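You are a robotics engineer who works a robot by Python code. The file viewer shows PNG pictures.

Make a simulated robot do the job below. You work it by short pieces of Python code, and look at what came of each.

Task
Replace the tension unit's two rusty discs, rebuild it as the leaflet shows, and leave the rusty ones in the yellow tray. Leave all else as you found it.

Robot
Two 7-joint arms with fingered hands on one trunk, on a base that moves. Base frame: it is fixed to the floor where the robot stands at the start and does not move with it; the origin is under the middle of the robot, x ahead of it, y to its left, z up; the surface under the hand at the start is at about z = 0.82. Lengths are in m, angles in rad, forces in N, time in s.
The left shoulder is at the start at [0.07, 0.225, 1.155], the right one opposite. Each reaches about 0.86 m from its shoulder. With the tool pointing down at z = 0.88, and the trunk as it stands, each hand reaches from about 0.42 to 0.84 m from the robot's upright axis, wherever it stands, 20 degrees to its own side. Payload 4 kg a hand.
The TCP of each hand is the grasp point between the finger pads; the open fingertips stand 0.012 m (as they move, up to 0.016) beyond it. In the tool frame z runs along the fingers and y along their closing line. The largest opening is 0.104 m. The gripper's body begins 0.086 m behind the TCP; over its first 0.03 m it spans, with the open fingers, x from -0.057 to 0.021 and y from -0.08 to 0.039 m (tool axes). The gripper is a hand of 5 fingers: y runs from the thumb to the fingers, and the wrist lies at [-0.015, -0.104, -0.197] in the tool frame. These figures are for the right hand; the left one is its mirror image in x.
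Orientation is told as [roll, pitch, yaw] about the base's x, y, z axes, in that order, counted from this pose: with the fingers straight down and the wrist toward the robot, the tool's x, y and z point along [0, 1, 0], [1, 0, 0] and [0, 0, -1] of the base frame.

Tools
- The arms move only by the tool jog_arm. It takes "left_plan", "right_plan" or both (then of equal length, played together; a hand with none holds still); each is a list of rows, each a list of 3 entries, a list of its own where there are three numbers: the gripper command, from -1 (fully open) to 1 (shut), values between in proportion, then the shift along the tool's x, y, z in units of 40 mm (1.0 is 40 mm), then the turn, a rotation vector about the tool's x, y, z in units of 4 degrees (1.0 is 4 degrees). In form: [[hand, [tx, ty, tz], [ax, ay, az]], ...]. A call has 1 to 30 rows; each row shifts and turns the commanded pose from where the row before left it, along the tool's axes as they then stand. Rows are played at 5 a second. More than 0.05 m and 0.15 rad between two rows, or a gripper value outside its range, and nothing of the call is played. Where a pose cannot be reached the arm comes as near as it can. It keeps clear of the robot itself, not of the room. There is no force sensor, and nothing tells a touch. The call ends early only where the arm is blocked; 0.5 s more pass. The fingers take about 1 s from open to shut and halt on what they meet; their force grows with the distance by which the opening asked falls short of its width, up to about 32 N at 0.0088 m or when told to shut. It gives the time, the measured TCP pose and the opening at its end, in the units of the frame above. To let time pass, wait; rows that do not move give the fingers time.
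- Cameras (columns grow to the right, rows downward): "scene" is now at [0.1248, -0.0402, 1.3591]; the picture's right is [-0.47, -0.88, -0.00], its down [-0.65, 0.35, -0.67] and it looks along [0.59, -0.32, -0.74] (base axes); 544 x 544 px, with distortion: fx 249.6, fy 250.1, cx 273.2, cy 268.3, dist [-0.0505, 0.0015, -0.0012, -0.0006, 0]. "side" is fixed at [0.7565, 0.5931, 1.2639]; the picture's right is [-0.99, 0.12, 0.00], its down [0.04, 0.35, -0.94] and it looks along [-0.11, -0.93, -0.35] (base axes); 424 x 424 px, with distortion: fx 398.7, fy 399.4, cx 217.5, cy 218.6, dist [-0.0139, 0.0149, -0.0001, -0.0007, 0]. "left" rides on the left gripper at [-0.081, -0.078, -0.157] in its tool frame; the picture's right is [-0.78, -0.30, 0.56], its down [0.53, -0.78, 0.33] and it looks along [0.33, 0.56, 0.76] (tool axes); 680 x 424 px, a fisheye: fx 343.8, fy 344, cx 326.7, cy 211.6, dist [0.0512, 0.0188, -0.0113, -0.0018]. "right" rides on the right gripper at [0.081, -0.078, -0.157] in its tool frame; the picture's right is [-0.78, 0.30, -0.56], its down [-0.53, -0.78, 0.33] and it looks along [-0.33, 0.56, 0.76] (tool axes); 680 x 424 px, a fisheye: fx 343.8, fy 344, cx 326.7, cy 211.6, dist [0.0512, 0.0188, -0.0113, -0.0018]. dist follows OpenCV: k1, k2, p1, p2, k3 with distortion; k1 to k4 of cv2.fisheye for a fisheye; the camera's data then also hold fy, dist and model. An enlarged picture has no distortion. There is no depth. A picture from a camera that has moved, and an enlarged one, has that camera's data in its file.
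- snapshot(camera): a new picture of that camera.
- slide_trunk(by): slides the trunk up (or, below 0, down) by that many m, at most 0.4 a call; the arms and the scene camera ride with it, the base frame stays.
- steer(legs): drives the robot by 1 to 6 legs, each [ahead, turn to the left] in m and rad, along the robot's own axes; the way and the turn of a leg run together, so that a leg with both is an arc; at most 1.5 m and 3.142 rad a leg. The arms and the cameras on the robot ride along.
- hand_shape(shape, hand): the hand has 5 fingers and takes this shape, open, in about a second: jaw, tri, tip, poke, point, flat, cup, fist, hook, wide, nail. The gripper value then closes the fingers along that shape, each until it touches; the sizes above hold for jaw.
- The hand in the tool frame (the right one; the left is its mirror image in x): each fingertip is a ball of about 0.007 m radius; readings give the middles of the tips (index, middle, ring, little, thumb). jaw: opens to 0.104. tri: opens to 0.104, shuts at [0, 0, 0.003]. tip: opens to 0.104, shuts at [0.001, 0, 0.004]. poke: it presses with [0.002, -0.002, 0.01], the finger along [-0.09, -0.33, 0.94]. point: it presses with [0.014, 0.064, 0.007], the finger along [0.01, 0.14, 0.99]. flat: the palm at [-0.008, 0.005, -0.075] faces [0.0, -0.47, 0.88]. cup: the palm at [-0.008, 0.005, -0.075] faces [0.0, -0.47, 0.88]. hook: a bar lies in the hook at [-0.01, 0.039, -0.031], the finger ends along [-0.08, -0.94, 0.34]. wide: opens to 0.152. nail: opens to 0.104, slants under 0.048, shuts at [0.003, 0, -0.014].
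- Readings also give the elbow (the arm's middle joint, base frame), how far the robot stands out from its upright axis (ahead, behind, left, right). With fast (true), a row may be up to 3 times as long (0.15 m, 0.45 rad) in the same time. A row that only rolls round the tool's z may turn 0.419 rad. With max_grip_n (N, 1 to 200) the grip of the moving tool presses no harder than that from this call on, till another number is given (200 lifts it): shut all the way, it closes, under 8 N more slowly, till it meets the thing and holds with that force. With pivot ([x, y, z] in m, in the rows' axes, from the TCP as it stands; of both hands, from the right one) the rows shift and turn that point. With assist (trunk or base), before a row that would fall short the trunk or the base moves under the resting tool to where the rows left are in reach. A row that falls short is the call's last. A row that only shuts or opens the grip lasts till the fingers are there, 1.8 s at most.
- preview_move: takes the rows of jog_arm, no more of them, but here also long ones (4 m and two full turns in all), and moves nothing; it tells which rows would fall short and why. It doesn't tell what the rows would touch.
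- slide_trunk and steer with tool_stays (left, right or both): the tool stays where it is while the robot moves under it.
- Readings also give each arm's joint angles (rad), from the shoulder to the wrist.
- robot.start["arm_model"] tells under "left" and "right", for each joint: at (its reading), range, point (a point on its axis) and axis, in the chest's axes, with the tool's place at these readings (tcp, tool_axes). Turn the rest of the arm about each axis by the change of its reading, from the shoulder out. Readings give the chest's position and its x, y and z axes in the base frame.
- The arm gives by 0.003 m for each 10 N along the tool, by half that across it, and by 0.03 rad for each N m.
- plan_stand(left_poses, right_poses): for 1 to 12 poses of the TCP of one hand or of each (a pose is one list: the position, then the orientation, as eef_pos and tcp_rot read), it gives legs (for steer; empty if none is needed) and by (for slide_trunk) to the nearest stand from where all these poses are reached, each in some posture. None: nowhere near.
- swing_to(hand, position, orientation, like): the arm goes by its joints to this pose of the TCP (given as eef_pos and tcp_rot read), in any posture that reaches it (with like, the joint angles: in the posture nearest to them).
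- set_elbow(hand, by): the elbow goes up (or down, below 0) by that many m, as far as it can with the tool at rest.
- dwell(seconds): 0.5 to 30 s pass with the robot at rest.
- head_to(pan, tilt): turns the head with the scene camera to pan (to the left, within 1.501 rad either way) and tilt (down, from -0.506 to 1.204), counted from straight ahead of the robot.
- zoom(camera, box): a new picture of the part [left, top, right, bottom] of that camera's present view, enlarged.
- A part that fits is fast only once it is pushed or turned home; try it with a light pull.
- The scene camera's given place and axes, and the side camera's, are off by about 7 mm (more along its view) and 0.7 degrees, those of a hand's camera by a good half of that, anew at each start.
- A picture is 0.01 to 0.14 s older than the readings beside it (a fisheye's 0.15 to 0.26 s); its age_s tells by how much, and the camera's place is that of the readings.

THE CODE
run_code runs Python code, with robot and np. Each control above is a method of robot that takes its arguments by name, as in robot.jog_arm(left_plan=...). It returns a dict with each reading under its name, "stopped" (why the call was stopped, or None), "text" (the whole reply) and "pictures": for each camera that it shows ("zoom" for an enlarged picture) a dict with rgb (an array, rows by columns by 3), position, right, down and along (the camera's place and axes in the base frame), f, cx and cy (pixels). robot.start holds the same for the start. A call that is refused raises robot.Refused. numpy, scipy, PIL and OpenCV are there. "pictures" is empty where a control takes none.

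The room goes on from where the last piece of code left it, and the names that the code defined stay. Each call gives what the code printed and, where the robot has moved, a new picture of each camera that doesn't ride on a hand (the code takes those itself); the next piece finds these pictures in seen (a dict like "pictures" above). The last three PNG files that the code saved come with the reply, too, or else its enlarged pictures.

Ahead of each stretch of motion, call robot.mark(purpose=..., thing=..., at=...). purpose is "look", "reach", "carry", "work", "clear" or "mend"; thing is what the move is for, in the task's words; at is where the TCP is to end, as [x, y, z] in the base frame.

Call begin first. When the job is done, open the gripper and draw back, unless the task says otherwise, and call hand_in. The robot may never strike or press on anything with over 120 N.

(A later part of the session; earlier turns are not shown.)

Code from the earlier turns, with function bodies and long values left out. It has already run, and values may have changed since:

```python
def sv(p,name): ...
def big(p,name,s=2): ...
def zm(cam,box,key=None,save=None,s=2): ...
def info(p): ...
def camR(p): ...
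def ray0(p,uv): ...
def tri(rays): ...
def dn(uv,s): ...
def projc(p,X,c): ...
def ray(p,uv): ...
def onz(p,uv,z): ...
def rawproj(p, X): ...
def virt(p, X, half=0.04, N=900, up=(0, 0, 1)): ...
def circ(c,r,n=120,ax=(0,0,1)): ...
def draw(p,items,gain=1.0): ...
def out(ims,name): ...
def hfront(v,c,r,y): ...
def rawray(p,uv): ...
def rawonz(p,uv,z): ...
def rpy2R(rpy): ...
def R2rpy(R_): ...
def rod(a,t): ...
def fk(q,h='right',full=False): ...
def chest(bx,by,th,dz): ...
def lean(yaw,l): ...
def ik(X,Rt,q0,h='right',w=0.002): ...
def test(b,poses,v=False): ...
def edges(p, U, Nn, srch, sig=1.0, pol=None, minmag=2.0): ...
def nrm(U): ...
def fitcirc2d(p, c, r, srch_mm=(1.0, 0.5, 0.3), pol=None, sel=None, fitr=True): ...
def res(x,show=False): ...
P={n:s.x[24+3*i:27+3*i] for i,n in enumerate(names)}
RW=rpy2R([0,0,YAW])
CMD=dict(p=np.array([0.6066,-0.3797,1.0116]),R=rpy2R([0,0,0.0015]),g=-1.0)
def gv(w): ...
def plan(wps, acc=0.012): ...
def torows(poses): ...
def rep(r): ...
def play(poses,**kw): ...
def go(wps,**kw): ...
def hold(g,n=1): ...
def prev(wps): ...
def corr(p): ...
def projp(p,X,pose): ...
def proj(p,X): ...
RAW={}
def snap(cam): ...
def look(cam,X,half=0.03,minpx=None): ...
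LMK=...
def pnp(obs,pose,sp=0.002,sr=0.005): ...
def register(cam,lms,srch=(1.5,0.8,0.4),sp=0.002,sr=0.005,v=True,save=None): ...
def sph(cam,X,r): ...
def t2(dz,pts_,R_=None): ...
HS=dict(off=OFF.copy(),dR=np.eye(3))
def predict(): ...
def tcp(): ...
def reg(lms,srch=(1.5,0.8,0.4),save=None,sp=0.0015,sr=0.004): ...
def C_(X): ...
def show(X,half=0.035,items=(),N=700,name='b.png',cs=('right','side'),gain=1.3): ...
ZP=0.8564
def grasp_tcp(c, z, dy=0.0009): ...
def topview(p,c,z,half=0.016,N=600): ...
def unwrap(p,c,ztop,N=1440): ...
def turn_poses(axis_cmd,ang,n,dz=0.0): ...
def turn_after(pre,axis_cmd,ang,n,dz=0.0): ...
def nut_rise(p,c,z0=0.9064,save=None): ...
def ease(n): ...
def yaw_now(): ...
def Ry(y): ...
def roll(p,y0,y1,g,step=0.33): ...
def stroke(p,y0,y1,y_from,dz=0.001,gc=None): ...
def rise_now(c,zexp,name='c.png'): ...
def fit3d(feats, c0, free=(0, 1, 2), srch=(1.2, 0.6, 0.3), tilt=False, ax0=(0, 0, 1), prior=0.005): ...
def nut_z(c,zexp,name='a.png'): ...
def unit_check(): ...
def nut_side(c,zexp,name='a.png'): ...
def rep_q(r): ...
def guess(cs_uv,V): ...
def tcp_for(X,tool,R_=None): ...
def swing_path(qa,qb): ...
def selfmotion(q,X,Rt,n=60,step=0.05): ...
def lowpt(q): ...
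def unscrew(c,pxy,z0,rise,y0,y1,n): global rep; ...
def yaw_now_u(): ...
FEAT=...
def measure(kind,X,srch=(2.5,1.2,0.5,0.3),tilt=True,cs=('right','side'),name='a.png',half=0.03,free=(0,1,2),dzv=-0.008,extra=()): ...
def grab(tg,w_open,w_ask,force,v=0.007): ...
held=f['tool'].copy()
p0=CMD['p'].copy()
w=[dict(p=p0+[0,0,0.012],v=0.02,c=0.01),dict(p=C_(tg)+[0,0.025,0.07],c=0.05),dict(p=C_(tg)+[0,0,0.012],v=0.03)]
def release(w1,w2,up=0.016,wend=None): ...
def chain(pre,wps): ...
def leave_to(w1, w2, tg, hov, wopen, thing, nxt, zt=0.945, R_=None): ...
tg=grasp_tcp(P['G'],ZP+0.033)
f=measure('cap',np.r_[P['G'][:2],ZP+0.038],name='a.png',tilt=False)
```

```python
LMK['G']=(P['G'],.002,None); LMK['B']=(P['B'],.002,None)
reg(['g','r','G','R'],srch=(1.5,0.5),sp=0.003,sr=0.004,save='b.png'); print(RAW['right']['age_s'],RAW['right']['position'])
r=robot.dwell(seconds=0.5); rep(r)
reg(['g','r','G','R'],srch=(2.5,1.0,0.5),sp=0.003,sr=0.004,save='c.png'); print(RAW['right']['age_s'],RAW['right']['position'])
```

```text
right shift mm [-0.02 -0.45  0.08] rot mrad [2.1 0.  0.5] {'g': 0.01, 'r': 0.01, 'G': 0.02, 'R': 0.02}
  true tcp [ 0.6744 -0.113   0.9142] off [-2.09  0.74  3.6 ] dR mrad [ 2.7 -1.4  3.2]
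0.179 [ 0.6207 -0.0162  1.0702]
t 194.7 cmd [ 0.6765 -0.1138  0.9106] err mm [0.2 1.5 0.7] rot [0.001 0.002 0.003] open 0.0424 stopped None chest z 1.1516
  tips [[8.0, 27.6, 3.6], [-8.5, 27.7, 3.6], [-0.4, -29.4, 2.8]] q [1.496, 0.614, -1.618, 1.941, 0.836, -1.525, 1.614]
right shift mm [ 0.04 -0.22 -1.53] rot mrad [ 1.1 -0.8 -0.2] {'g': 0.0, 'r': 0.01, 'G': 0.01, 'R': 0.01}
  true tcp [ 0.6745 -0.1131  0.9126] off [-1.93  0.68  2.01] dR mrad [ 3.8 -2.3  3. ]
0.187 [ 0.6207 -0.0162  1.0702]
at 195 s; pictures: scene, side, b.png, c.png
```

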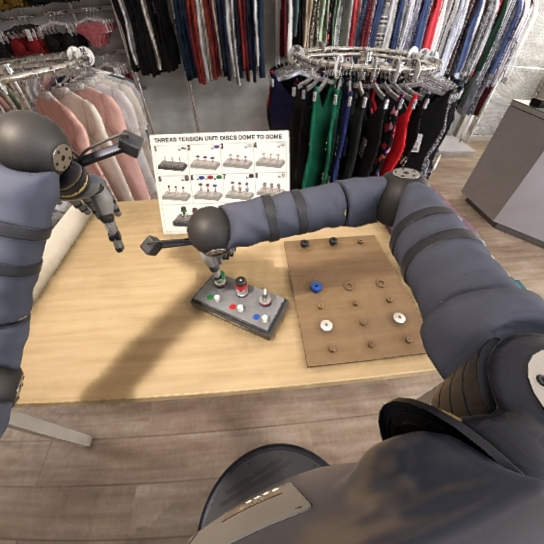

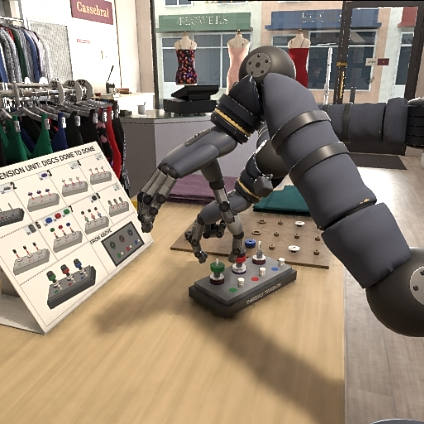

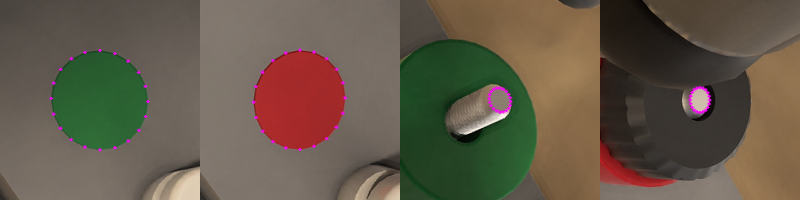

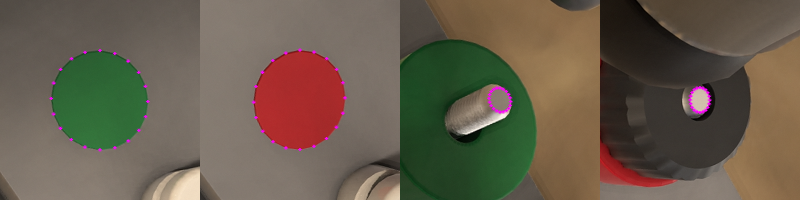

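```python
def go(wps,settle=0,**kw):
    ps=plan(wps); return play(ps+[ps[-1]]*settle,**kw)
def leave_to(w1,w2,tg,hov,wopen,thing,nxt,zt=0.945,R_=None,via=None):
    R_=RW if R_ is None else R_
    p0=CMD['p'].copy()
    robot.mark(purpose='clear',thing=thing,at=(p0+[0,0,0.02]).tolist())
    play([(p0,CMD['R'],gv(w1)),(p0,CMD['R'],gv(w2))])
    robot.mark(purpose='reach',thing=nxt,at=list(map(float,tg)))
    q=C_(tg)
    z0=max(p0[2]+0.035,min(zt,p0[2]+0.07)); z1=max(q[2]+hov+0.02,min(zt,q[2]+0.07))
    mid=[dict(p=np.r_[p0[:2],z0],c=0.03)] if via is None else via
    w=[dict(p=p0+[0,0,0.012],v=0.012)]+mid+[dict(p=np.r_[q[:2],z1],R=R_,c=0.03),dict(p=q+[0,0,hov],g=gv(wopen),v=0.015)]
    return checked(w)
def checked(w,settle=1):
    ps=plan(w); pv=robot.preview_move(right_plan=torows(ps[:30]))['text']
    if not pv.startswith('every'): print(pv); raise RuntimeError('reach')
    return play(ps+[ps[-1]]*settle)
def lift_carry(ztop,tg,hov,zt=0.94,via=None,R_=None,vup=0.008):
    # straight up to ztop (command), then an arc to hov over tg
    p0=CMD['p'].copy(); q=C_(tg); R_=RW if R_ is None else R_
    mid=[dict(p=np.r_[q[:2],max(q[2]+hov+0.02,min(zt,q[2]+0.065))],R=R_,c=0.04)] if via is None else via
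    w=[dict(p=np.r_[p0[:2],ztop],v=vup),dict(p=np.r_[p0[:2],max(zt,ztop+0.012)],v=0.02,c=0.012)]+mid+[dict(p=q+[0,0,hov],R=R_,v=0.02)]
    return checked(w)
tg=grasp_tcp(f['c'],ZP+0.0335)
grab(tg,0.037,0.023,6)
HS['off']=np.array([-0.0025,0.0012,0.001]); HS['dR']=np.eye(3)
tg=tcp_for(P['R2']+[0,0,0.010],np.array([0.0005,0.0007,-0.002])); tg[2]=0.8427
robot.mark(purpose='carry',thing='green cap',at=tg.tolist())
lift_carry(0.918,tg,0.012,via=[dict(p=[0.61,-0.28,0.935],c=0.08),dict(p=C_(tg)+[0.005,0.01,0.05],c=0.04)])
LMK['capB']=(P['R1']+[0.0005,0,0.010],0.0035,None)
predict(); big(RAW['right'],'b.png')
f=measure('cap',tcp()[0]+RW@np.array([0,0.001,-0.002]),extra=[circ(P['R2'],0.0129,40)])
```

```text
t 197.5 cmd [ 0.6758 -0.1145  0.8919] err mm [ 1.  -0.9 -0.2] rot [0.001 0.002 0.001] open 0.0258 stopped None chest z 1.1516
  tips [[9.0, 19.7, 4.0], [-9.5, 18.3, 3.7], [0.1, -19.1, 1.8]] q [1.459, 0.614, -1.634, 1.932, 0.792, -1.503, 1.627]
   ["right joints allow a turn about the tool's z of: [1.745, -4.014]"]
t 201.6 cmd [ 0.5302 -0.4177  0.8537] err mm [ 1.  -0.5 -0.5] rot [0.002 0.001 0.001] open 0.0227 stopped None chest z 1.1522
  tips [[8.4, 19.2, 3.9], [-9.5, 17.7, 4.0], [1.4, -19.0, 3.6]] q [1.297, 1.71, -1.705, 2.265, 0.71, -0.876, 1.161]
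   ["right joints allow a turn about the tool's z of: [1.92, -0.524]"]
cap at [ 0.5289 -0.4152  0.8566] tilt deg [0.1 0.9] in tool mm [ 1.6  0.8 -1.9] ['42/45', '90/90', '23/23', '15/43', '30/69', '7/30']
at 202 s; pictures: scene, side, b.png, a.png
```

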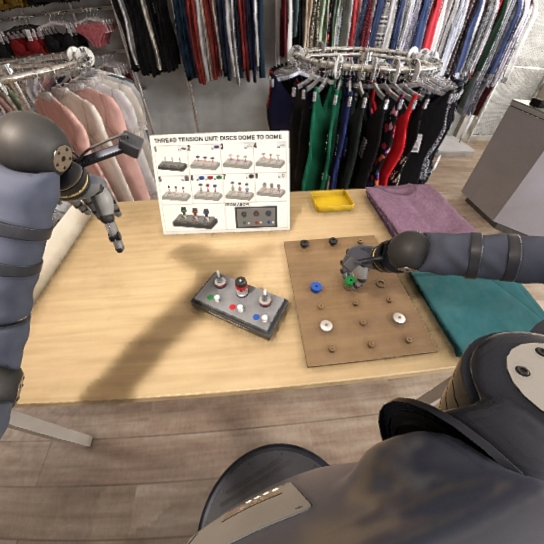

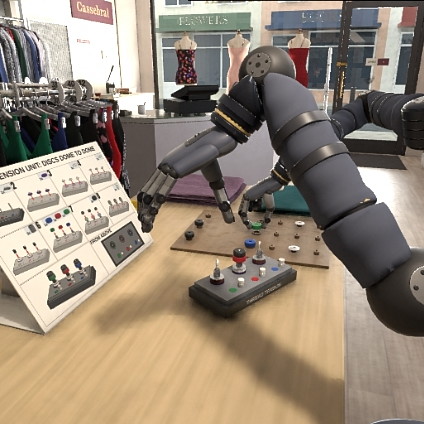

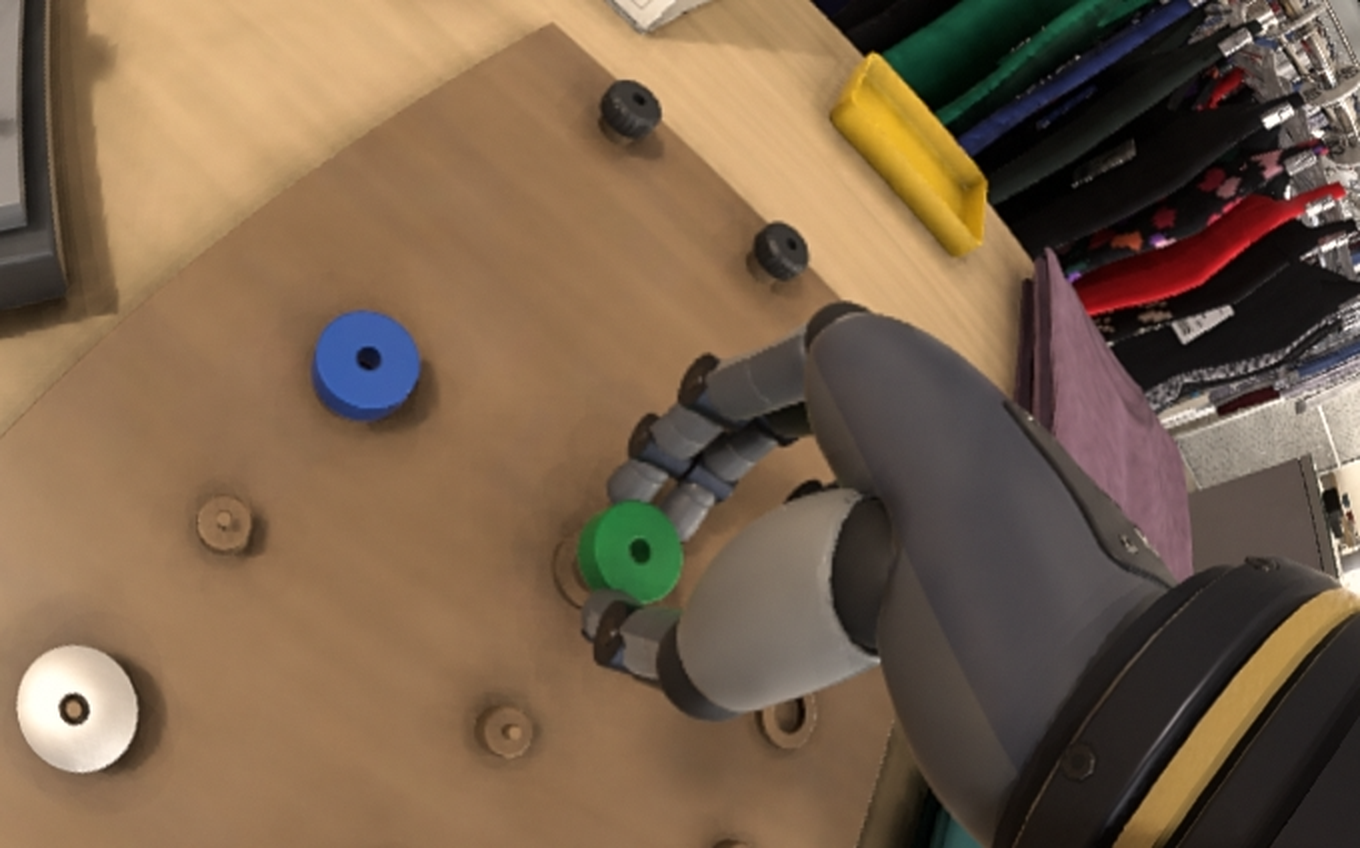

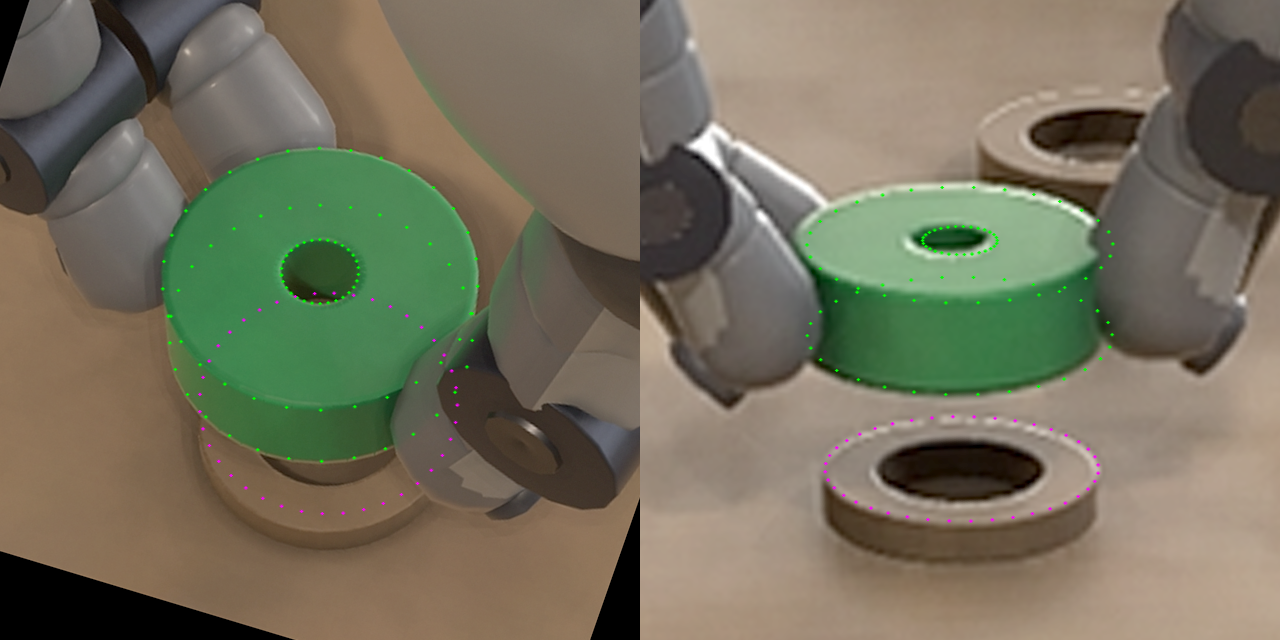

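```python
go([dict(p=CMD['p']+[-0.001,-0.0013,-0.0120],v=0.006)])
HS['off']=np.array([-0.0018,0.0006,0.0008]); HS['dR']=np.eye(3)
tg=grasp_tcp(P['B'],ZP+0.0225,dy=0.0015)
leave_to(0.031,0.040,tg,0.022,0.034,'green cap','spring of the blue post',via=[dict(p=CMD['p']+[0.008,0,0.05],c=0.03),dict(p=[0.575,-0.29,0.935],c=0.08)])
reg(['g','r','b','G','R','B'],srch=(3,1.5,0.5),sp=0.003,sr=0.004)
f=measure('spring',np.r_[P['B'][:2],ZP+0.028],name='a.png',tilt=False,half=0.025,srch=(1.2,0.6,0.3))
out(virt(look('side',P['R2']+[0,0,0.006]),P['R2']+[0,0,0.006],0.03,500),'b.png')
```

```text
t 202.7 cmd [ 0.5292 -0.419   0.8417] err mm [ 1.4 -1.4  0.6] rot [0.001 0.002 0.001] open 0.0214 stopped None chest z 1.1522
  tips [[8.4, 19.2, 3.9], [-9.5, 17.7, 4.0], [-0.1, -20.2, 2.5]] q [1.276, 1.695, -1.73, 2.248, 0.663, -0.852, 1.196]
   ["right joints allow a turn about the tool's z of: [1.92, -0.524]"]
t 204.4 cmd [ 0.5292 -0.419   0.8417] err mm [ 1.4 -1.3  0.9] rot [0.001 0.002 0.001] open 0.0383 stopped None chest z 1.1522
  tips [[9.7, 26.9, 4.0], [-9.3, 26.9, 4.8], [0.2, -28.4, 4.8]] q [1.278, 1.695, -1.73, 2.25, 0.663, -0.852, 1.196]
   ["right joints allow a turn about the tool's z of: [1.92, -0.524]"]
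t 207.3 cmd [ 0.5724 -0.189   0.9041] err mm [ 0.5 -0.6  0.6] rot [0.001 0.002 0.001] open 0.0341 stopped None chest z 1.1506
  tips [[8.6, 24.1, 4.4], [-9.3, 23.4, 3.4], [-0.1, -25.1, 3.1]] q [1.461, 0.951, -1.646, 2.377, 0.768, -1.583, 1.7]
   ["right joints allow a turn about the tool's z of: [1.222, -4.538]"]
right shift mm [-1.17  0.17  2.11] rot mrad [1.6 0.5 1.3] {'g': 0.09, 'r': 0.06, 'b': 0.04, 'G': 0.07, 'R': 0.04, 'B': 0.03}
  true tcp [ 0.5695 -0.1879  0.9068] off [-2.93  1.1   2.73] dR mrad [1.6 0.5 1.3]
spring at [ 0.5715 -0.1888  0.8843] tilt deg [0. 0.] in tool mm [-0.4  2.1 22.5] ['18/27', '55/68', '16/26', '29/43', '15/71', '10/26']
at 207 s; pictures: scene, side, a.png, b.png
```

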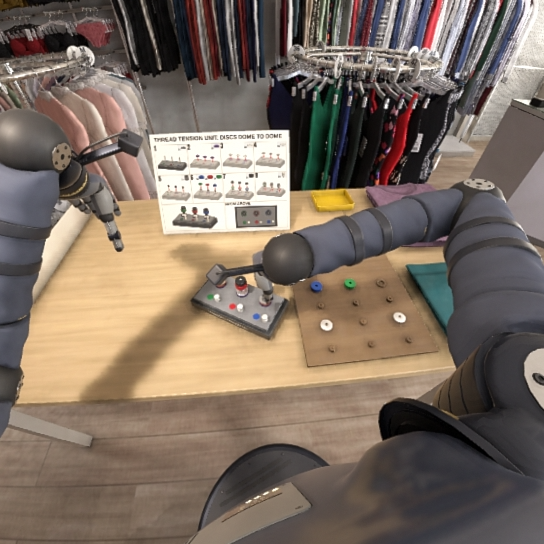

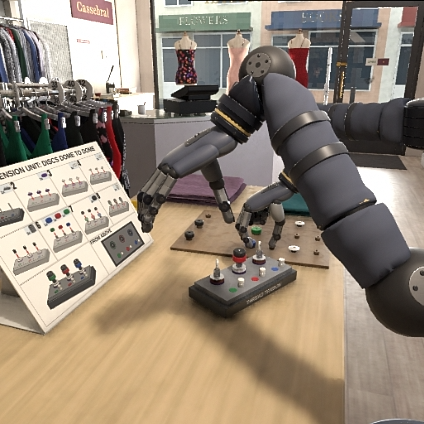

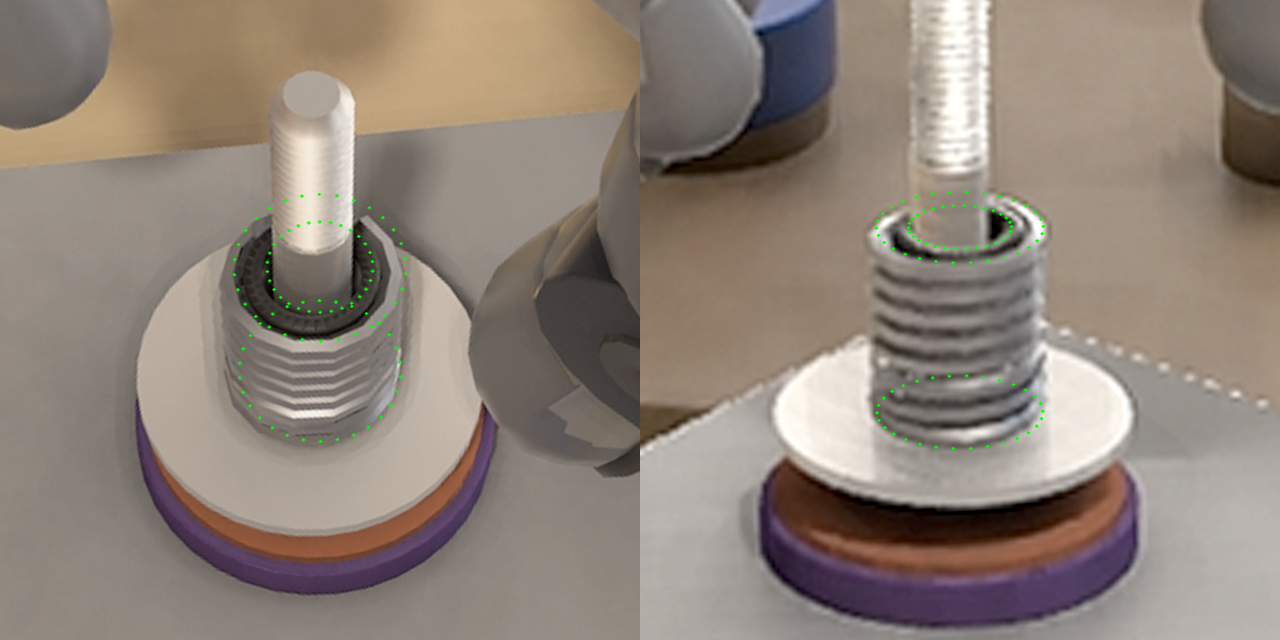

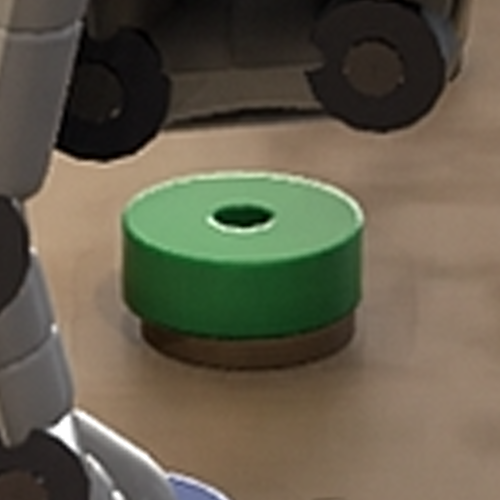

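```python
HS['off'][2]=0.0013
tg=grasp_tcp(P['B']+[-0.0003,0,0],ZP+0.0228,dy=0.0015)
grab(tg,0.022,0.007,4)
reg(['g','r','b','G','R','B'],srch=(3,1.5,0.5))
V=show(np.r_[P['B'][:2],0.878],name='b.png',half=0.03)
robot.mark(purpose='carry',thing='spring of the blue post',at=[0.64,-0.365,0.843])
go([dict(p=CMD['p']+[0,0,0.045],v=0.008)],settle=1)
reg(['g','r','b','G','R'],srch=(3,1.5,0.5))
V=show(tcp()[0]-[0,0,0.008],name='a.png',half=0.03)
```

```text
t 210.4 cmd [ 0.5733 -0.1895  0.8819] err mm [-0.4  0.9 -0.5] rot [0.001 0.002 0.001] open 0.0097 stopped None chest z 1.1506
  tips [[8.9, 10.2, 3.1], [-8.7, 11.0, 2.9], [0.3, -11.7, 2.0]] q [1.407, 0.944, -1.676, 2.356, 0.695, -1.555, 1.716]
   ["right joints allow a turn about the tool's z of: [1.222, -4.538]"]
right shift mm [ 0.17  0.36 -0.21] rot mrad [-0.5 -0.7 -0.2] {'g': 0.08, 'r': 0.04, 'b': 0.04, 'G': 0.09, 'R': 0.02, 'B': 0.02}
  true tcp [ 0.5706 -0.1881  0.8831] off [-2.67  1.37  1.17] dR mrad [ 1.1 -0.2  1.1]
t 212.3 cmd [ 0.5733 -0.1895  0.9269] err mm [ 0.2 -0.1 -0.3] rot [0.002 0.001 0.001] open 0.0095 stopped None chest z 1.1506
  tips [[8.9, 10.2, 3.1], [-8.7, 11.0, 2.9], [0.3, -11.7, 2.0]] q [1.487, 0.96, -1.588, 2.384, 0.833, -1.613, 1.669]
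   ["right joints allow a turn about the tool's z of: [1.222, -4.538]"]
right shift mm [ 0.41 -2.17 -1.38] rot mrad [ 1.7  0.8 -0.3] {'g': 0.07, 'r': 0.04, 'b': 0.05, 'G': 0.06, 'R': 0.04}
  true tcp [ 0.5709 -0.1901  0.9265] off [-2.4  -0.54 -0.41] dR mrad [2.9 0.5 0.7]
at 212 s; pictures: scene, side, b.png, a.png
```

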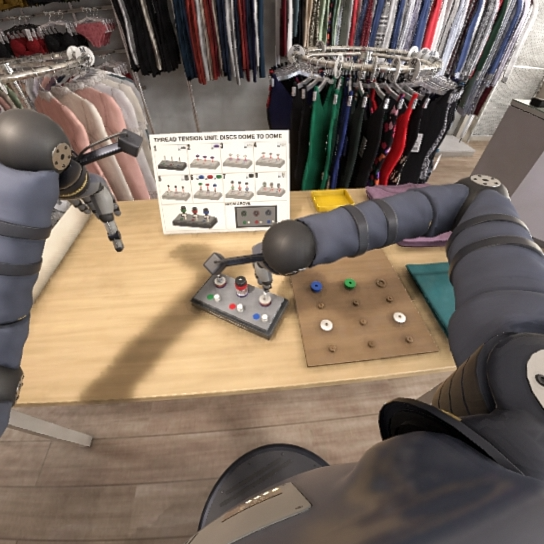

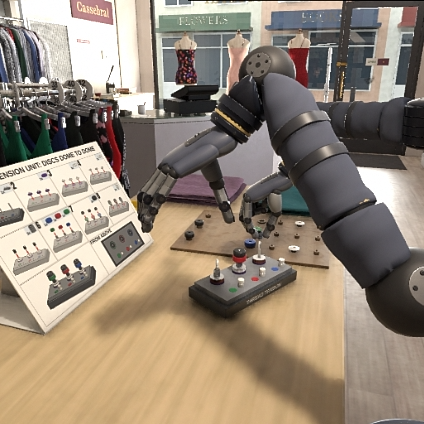

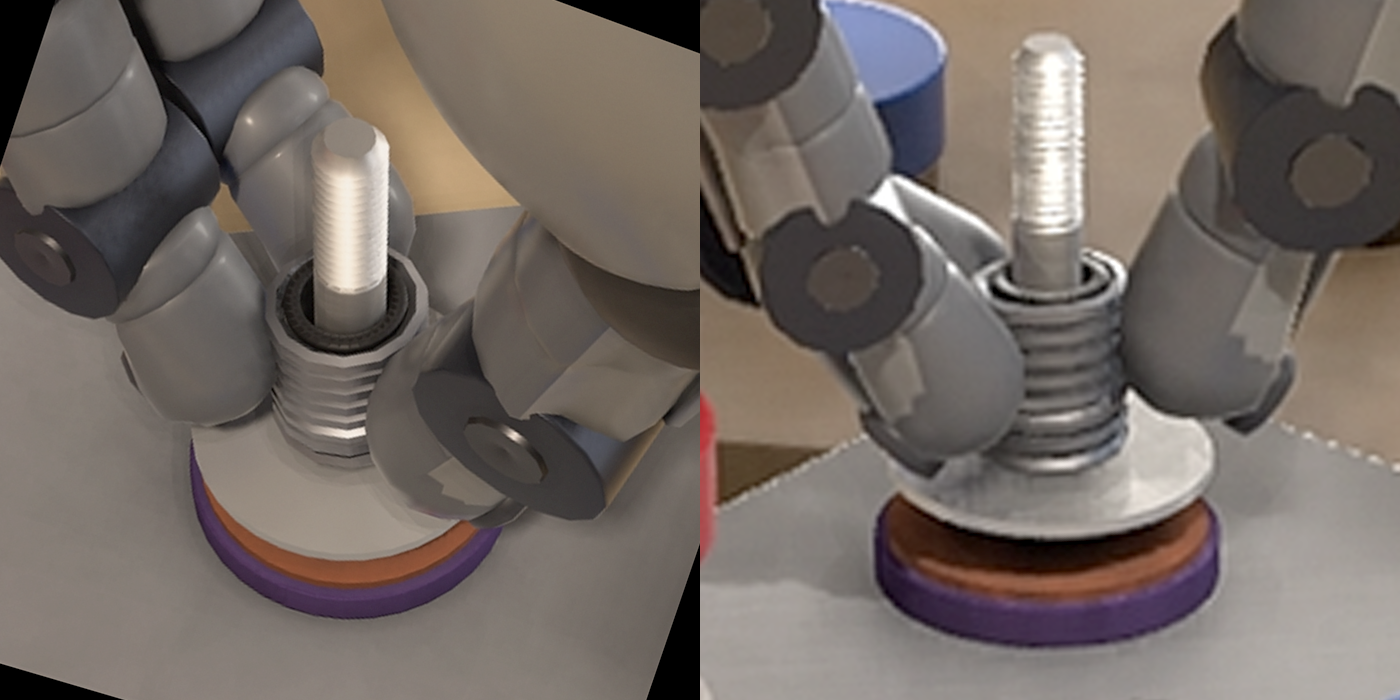

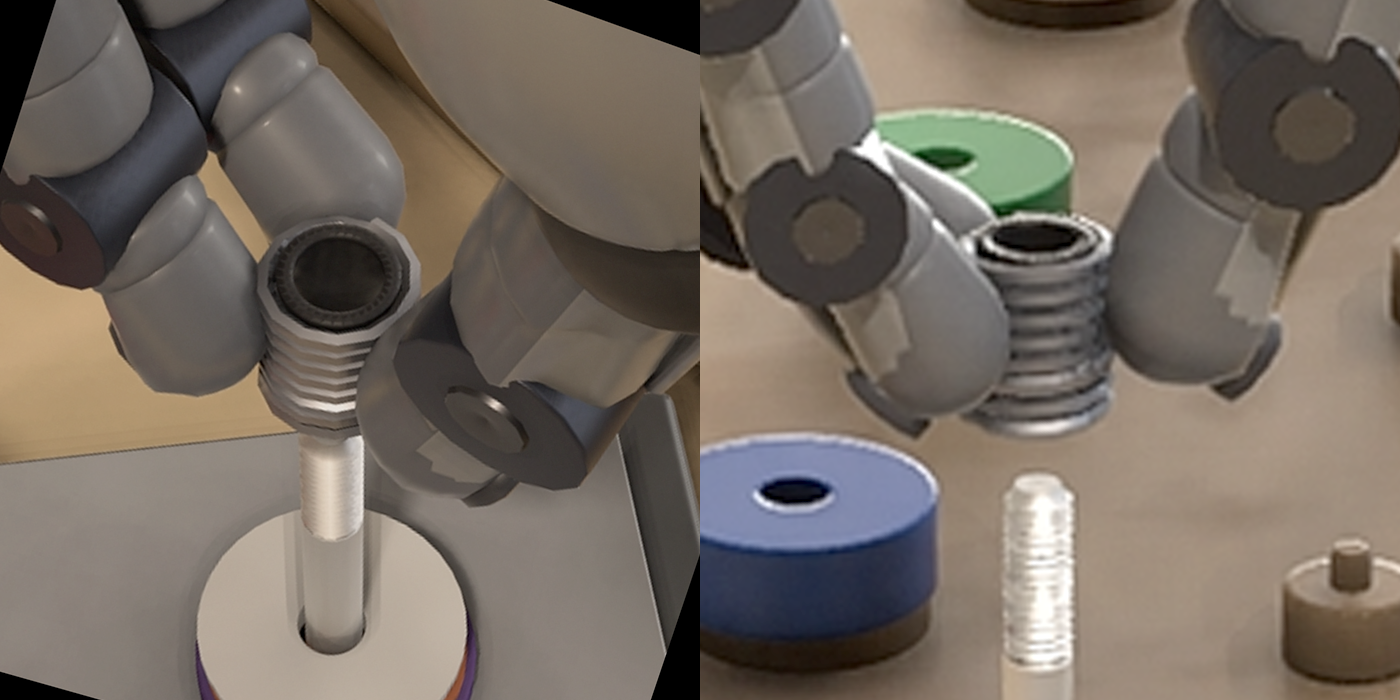

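```python
FEAT['spring']=lambda p,c:[(p,0,.0036,(-1,1),None),(p,0,.0052,(-1,1),None),(p,-.0153,.0066,(0.3,1),None)]
X=tri([ray(V['right'],(339,272)),ray(V['side'],(1040-700,236))]); print(X)
f=measure('spring',X,srch=(0.6,0.4,0.3),half=0.018,name='b.png')
held=f['tool'].copy()
SB=np.array([0.640,-0.365,0.8283]); SG=np.array([0.606,-0.448,0.8283])
HS['off']=np.array([-0.0022,0.001,0.0018]); HS['dR']=np.eye(3)
tg=tcp_for(SB+[0,0,0.016],held); print(tg)
p0=CMD['p'].copy()
checked([dict(p=p0+[0,0,0.01],v=0.02,c=0.01),dict(p=C_(tg)+[-0.008,0.02,0.07],c=0.05),dict(p=C_(tg)+[0,0,0.008],v=0.02)])
predict(); big(RAW['right'],'c.png')
f=measure('spring',tcp()[0]+RW@held,half=0.022,srch=(1.5,0.8,0.4))
```

```text
[ 0.5718 -0.1901  0.9292]
spring at [ 0.572  -0.19    0.9291] tilt deg [-1.2 -0.7] in tool mm [ 0.4  1.1 -2.6] ['68/75', '62/81', '24/25', '74/90', '11/53', '23/31']
[ 0.6388 -0.3651  0.8417]
t 214.7 cmd [ 0.641  -0.3661  0.8479] err mm [ 1.  -0.9 -0.1] rot [0.001 0.002 0.003] open 0.0085 stopped None chest z 1.1523
  tips [[8.9, 10.2, 3.1], [-7.6, 10.2, 4.2], [0.3, -11.7, 2.0]] q [1.312, 1.314, -1.627, 2.007, 0.759, -1.018, 1.216]
   ["right joints allow a turn about the tool's z of: [2.094, -3.665]"]
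spring at [ 0.6401 -0.3649  0.8521] tilt deg [-6.6 -2.2] in tool mm [ 0.4  1.2 -2.4] ['74/86', '29/68', '11/18', '40/75', '2/45', '17/29']
at 215 s; pictures: scene, side, b.png, c.png, a.png
```

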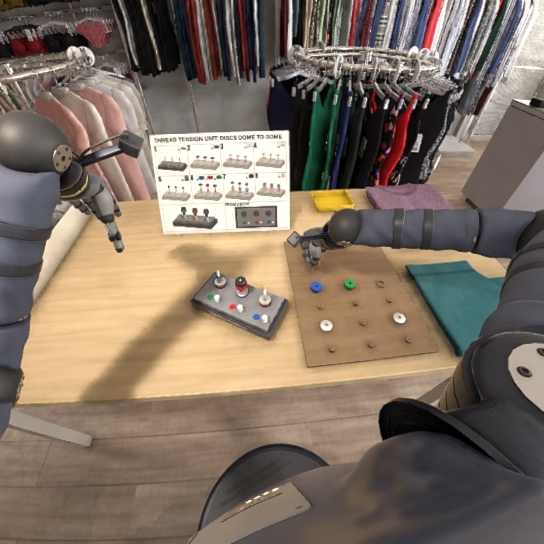

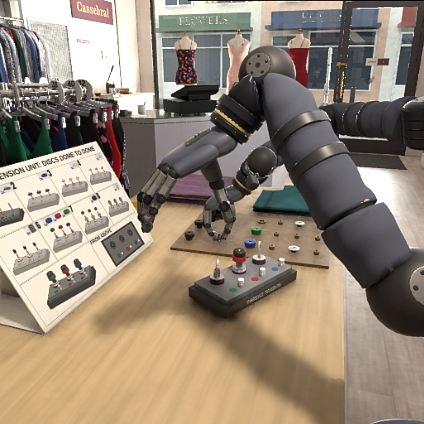

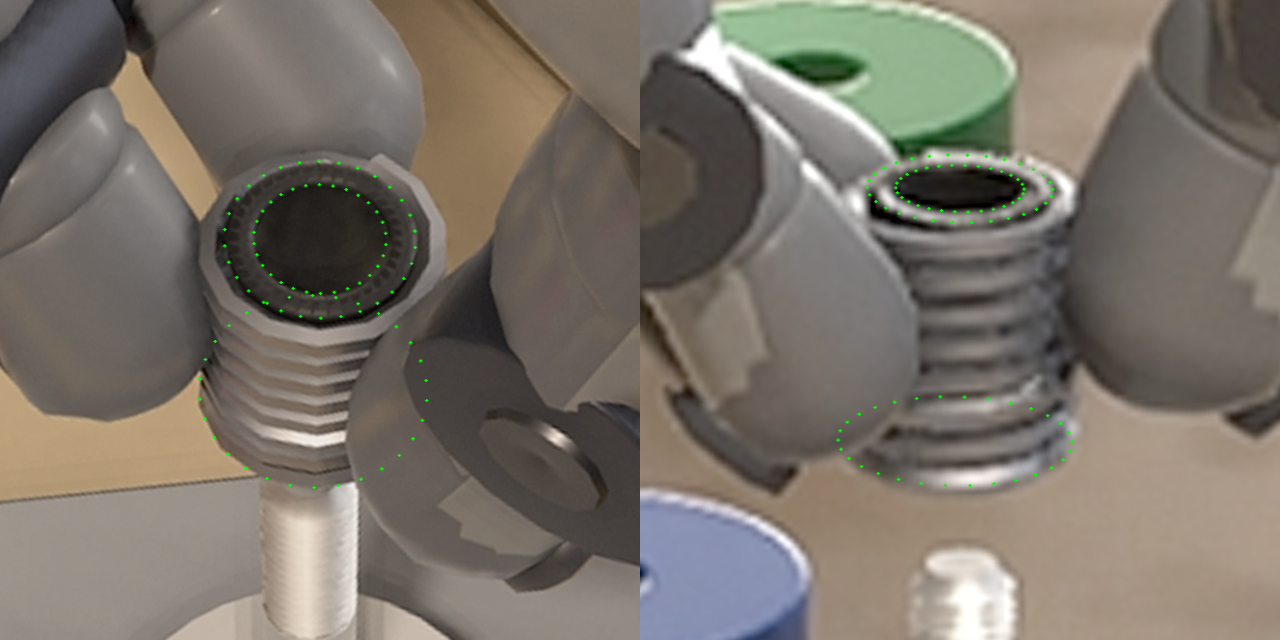

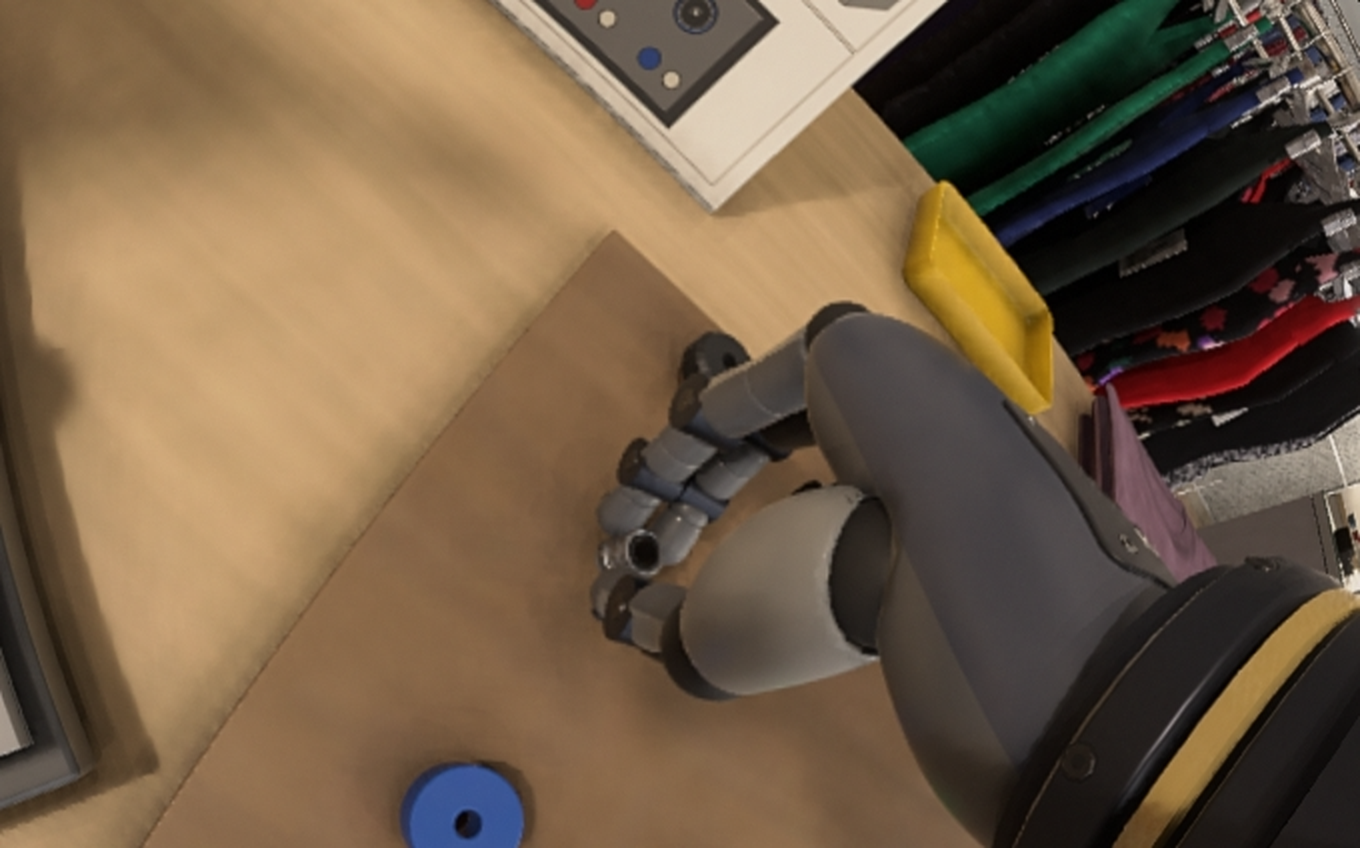

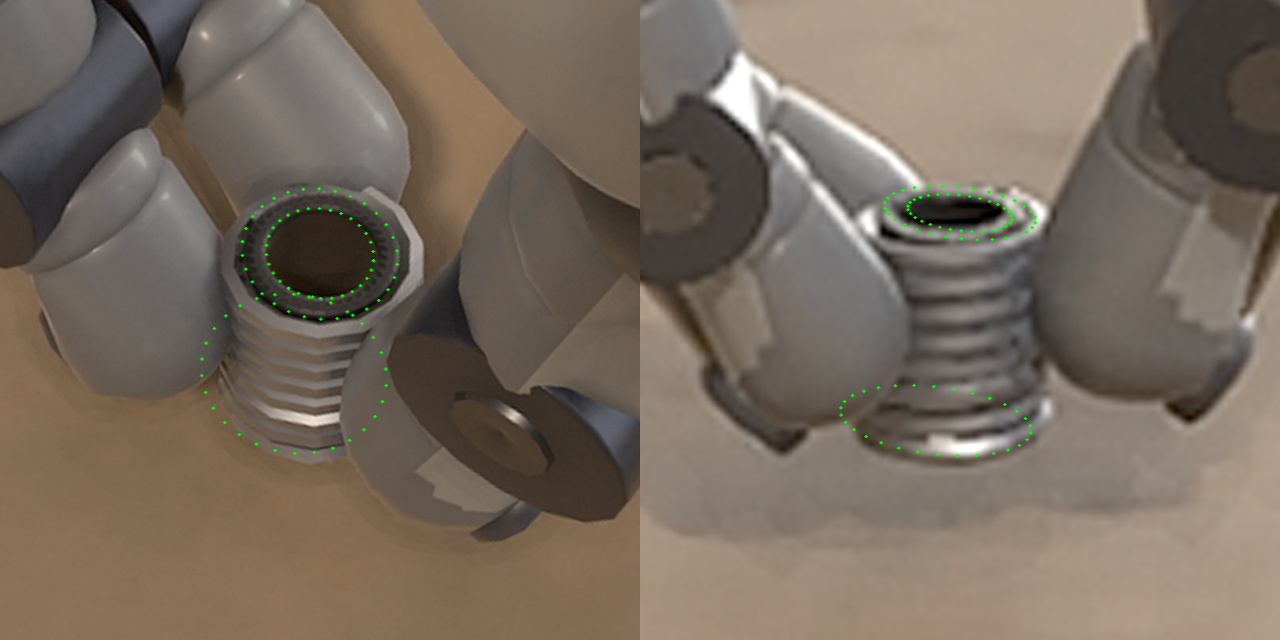

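```python
go([dict(p=CMD['p']+[0,0,-0.0072],v=0.004)])
HS['off']=np.array([-0.002,0.0007,0.0015]); HS['dR']=np.eye(3)
tg=grasp_tcp(P['G'],ZP+0.0228,dy=0.0015)
leave_to(0.016,0.027,tg,0.022,0.034,'spring of the blue post','spring of the green post')
reg(['g','r','G','R'],srch=(3,1.5,0.5),sp=0.003,sr=0.003)
out([virt(look('side',SB+[0,0,0.008]),SB+[0,0,0.008],0.03,500)],'b.png')
HS['off'][2]=min(HS['off'][2],0.0013)
grab(tg,0.022,0.007,4)
HS['off']=np.array([-0.002,0.001,0.0018]); HS['dR']=np.eye(3)
tg=tcp_for(SG+[0,0,0.016],held)
robot.mark(purpose='carry',thing='spring of the green post',at=tg.tolist())
lift_carry(0.925,tg,0.008,via=[dict(p=C_(tg)+[0.012,0.06,0.085],c=0.07)])
predict()
f=measure('spring',tcp()[0]+RW@held,half=0.022,srch=(1.5,0.8,0.4),tilt=False)
```

```text
t 215.8 cmd [ 0.641  -0.3661  0.8407] err mm [ 0.7 -0.6  1.7] rot [ 0.002 -0.     0.003] open 0.0075 stopped None chest z 1.1523
  tips [[9.1, 9.5, 3.9], [-8.8, 9.2, 3.1], [1.0, -12.4, 2.6]] q [1.297, 1.311, -1.63, 2.002, 0.74, -1.004, 1.232]
   ["right joints allow a turn about the tool's z of: [2.094, -3.665]"]
t 217.6 cmd [ 0.641  -0.3661  0.8407] err mm [ 0.6 -1.   1.2] rot [0.001 0.002 0.001] open 0.027 stopped None chest z 1.1523
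  tips [[9.2, 19.9, 4.2], [-9.4, 20.6, 4.3], [0.2, -21.3, 3.0]] q [1.297, 1.311, -1.63, 2.002, 0.74, -1.004, 1.232]
   ["right joints allow a turn about the tool's z of: [2.094, -3.665]"]
t 220.8 cmd [ 0.6757 -0.1137  0.9037] err mm [ 0.1  0.9 -0.8] rot [0.001 0.002 0.003] open 0.0336 stopped None chest z 1.15
  tips [[9.0, 23.9, 4.1], [-9.4, 23.4, 3.8], [0.2, -25.2, 2.3]] q [1.485, 0.611, -1.623, 1.939, 0.822, -1.522, 1.621]
   ["right joints allow a turn about the tool's z of: [1.745, -4.014]"]
right shift mm [ 0.07 -0.1   0.39] rot mrad [ 1.4 -1.   2.2] {'g': 0.05, 'r': 0.04, 'G': 0.02, 'R': 0.03}
  true tcp [ 0.6741 -0.1128  0.9055] off [-1.57  0.93  1.81] dR mrad [ 1.4 -1.   2.2]
t 223.6 cmd [ 0.6753 -0.114   0.8819] err mm [ 1.1 -0.  -0.1] rot [0.001 0.002 0.003] open 0.0089 stopped None chest z 1.15
  tips [[9.4, 10.9, 4.3], [-8.9, 10.7, 3.9], [0.1, -10.7, 1.6]] q [1.445, 0.611, -1.641, 1.929, 0.777, -1.496, 1.634]
   ["right joints allow a turn about the tool's z of: [1.745, -4.014]"]
t 228.0 cmd [ 0.6068 -0.4491  0.8479] err mm [-0.  -0.1  0.2] rot [0.002 0.001 0.003] open 0.0092 stopped None chest z 1.1477
  tips [[9.1, 10.1, 3.8], [-7.8, 11.9, 2.7], [-0.7, -11.8, 3.4]] q [1.368, 1.538, -1.7, 1.983, 0.869, -0.836, 1.004]
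   ["right joints allow a turn about the tool's z of: [2.269, -3.491]"]
spring at [ 0.6066 -0.4474  0.8523] tilt deg [0. 0.] in tool mm [ 1.1  1.5 -2.6] ['70/90', '46/74', '24/25', '7/35', '11/32', '14/27']
at 228 s; pictures: scene, side, b.png, a.png
```

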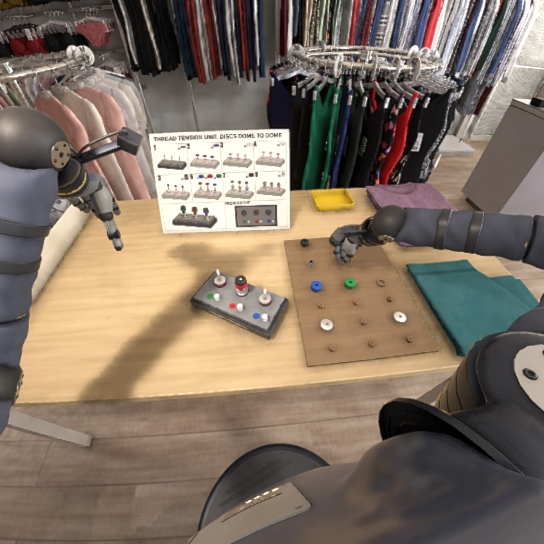

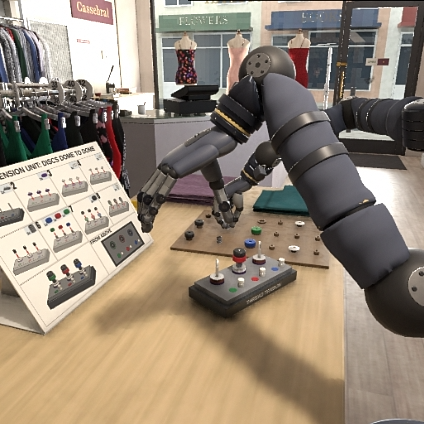

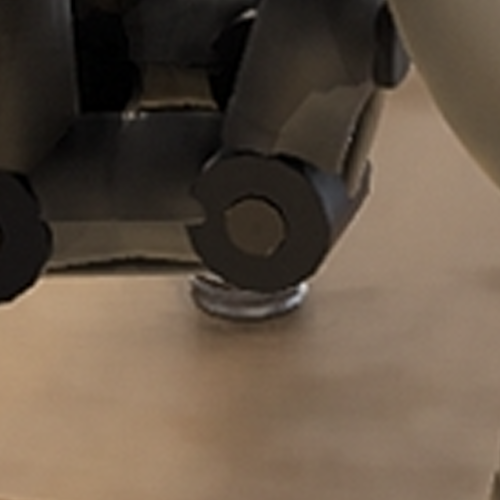

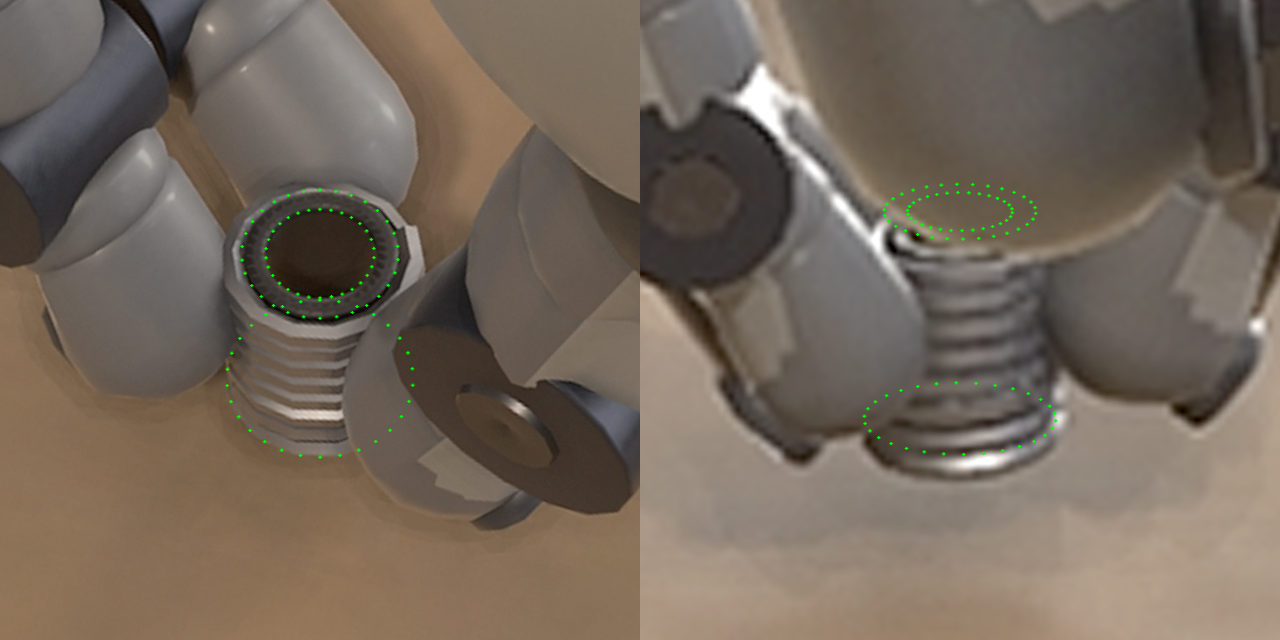

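```python
go([dict(p=CMD['p']+[0,0,-0.0058],v=0.004)])
HS['off']=np.array([-0.0025,0.001,0.0015]); HS['dR']=np.eye(3)
tg=np.r_[P['B'][:2]-RW[:2,1]*0.0009,ZP+0.0144]
leave_to(0.016,0.027,tg,0.014,0.042,'spring of the green post','upper disc of the blue post')
reg(['g','r','b','G','R','B'],srch=(3,1.5,0.5),sp=0.003,sr=0.003)
FEAT['up']=lambda p,c:[(p,0,.014,(-1,0.1),None),(p,0,.0035,(-1,1),None),(p,-.0012,.014,(0.3,1),None)]
f=measure('up',np.r_[P['B'][:2],ZP+0.012],tilt=False,srch=(1.2,0.6,0.3),dzv=0)
out([virt(look('side',S_+[0,0,0.008]),S_+[0,0,0.008],0.03,500) for S_ in (SB,SG)],'b.png')
```

```text
t 228.7 cmd [ 0.6068 -0.4491  0.8421] err mm [1.  0.2 1.1] rot [0.001 0.002 0.003] open 0.0092 stopped None chest z 1.1477
  tips [[9.1, 10.1, 3.8], [-7.8, 11.9, 2.7], [-0.7, -11.8, 3.4]] q [1.36, 1.531, -1.707, 1.976, 0.855, -0.826, 1.016]
   ["right joints allow a turn about the tool's z of: [2.269, -3.491]"]
t 230.4 cmd [ 0.6068 -0.4491  0.8421] err mm [0.9 0.1 1.2] rot [0.001 0.002 0.001] open 0.0274 stopped None chest z 1.1477
  tips [[8.9, 20.8, 4.1], [-8.5, 19.4, 3.4], [0.4, -20.4, 2.9]] q [1.36, 1.532, -1.705, 1.976, 0.855, -0.826, 1.016]
   ["right joints allow a turn about the tool's z of: [2.269, -3.491]"]
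t 233.8 cmd [ 0.5737 -0.1896  0.8833] err mm [1.  0.1 0.4] rot [0.001 0.002 0.003] open 0.0419 stopped None chest z 1.1551
  tips [[8.5, 28.3, 4.4], [-8.3, 28.7, 4.1], [0.2, -29.5, 4.0]] q [1.379, 0.946, -1.66, 2.347, 0.679, -1.553, 1.705]
   ["right joints allow a turn about the tool's z of: [1.396, -4.538]"]
right shift mm [ 0.73 -0.72 -0.04] rot mrad [2.  0.2 1.5] {'g': 0.08, 'r': 0.05, 'b': 0.05, 'G': 0.05, 'R': 0.06, 'B': 0.01}
  true tcp [ 0.5721 -0.1889  0.8846] off [-1.65  0.67  1.26] dR mrad [2.  0.2 1.5]
up at [ 0.572  -0.1881  0.8685] tilt deg [0. 0.] in tool mm [ 0.7 -0.3 16.1] ['37/45', '48/64', '36/36', '22/44', '69/87', '25/33']
at 234 s; pictures: scene, side, a.png, b.png
```

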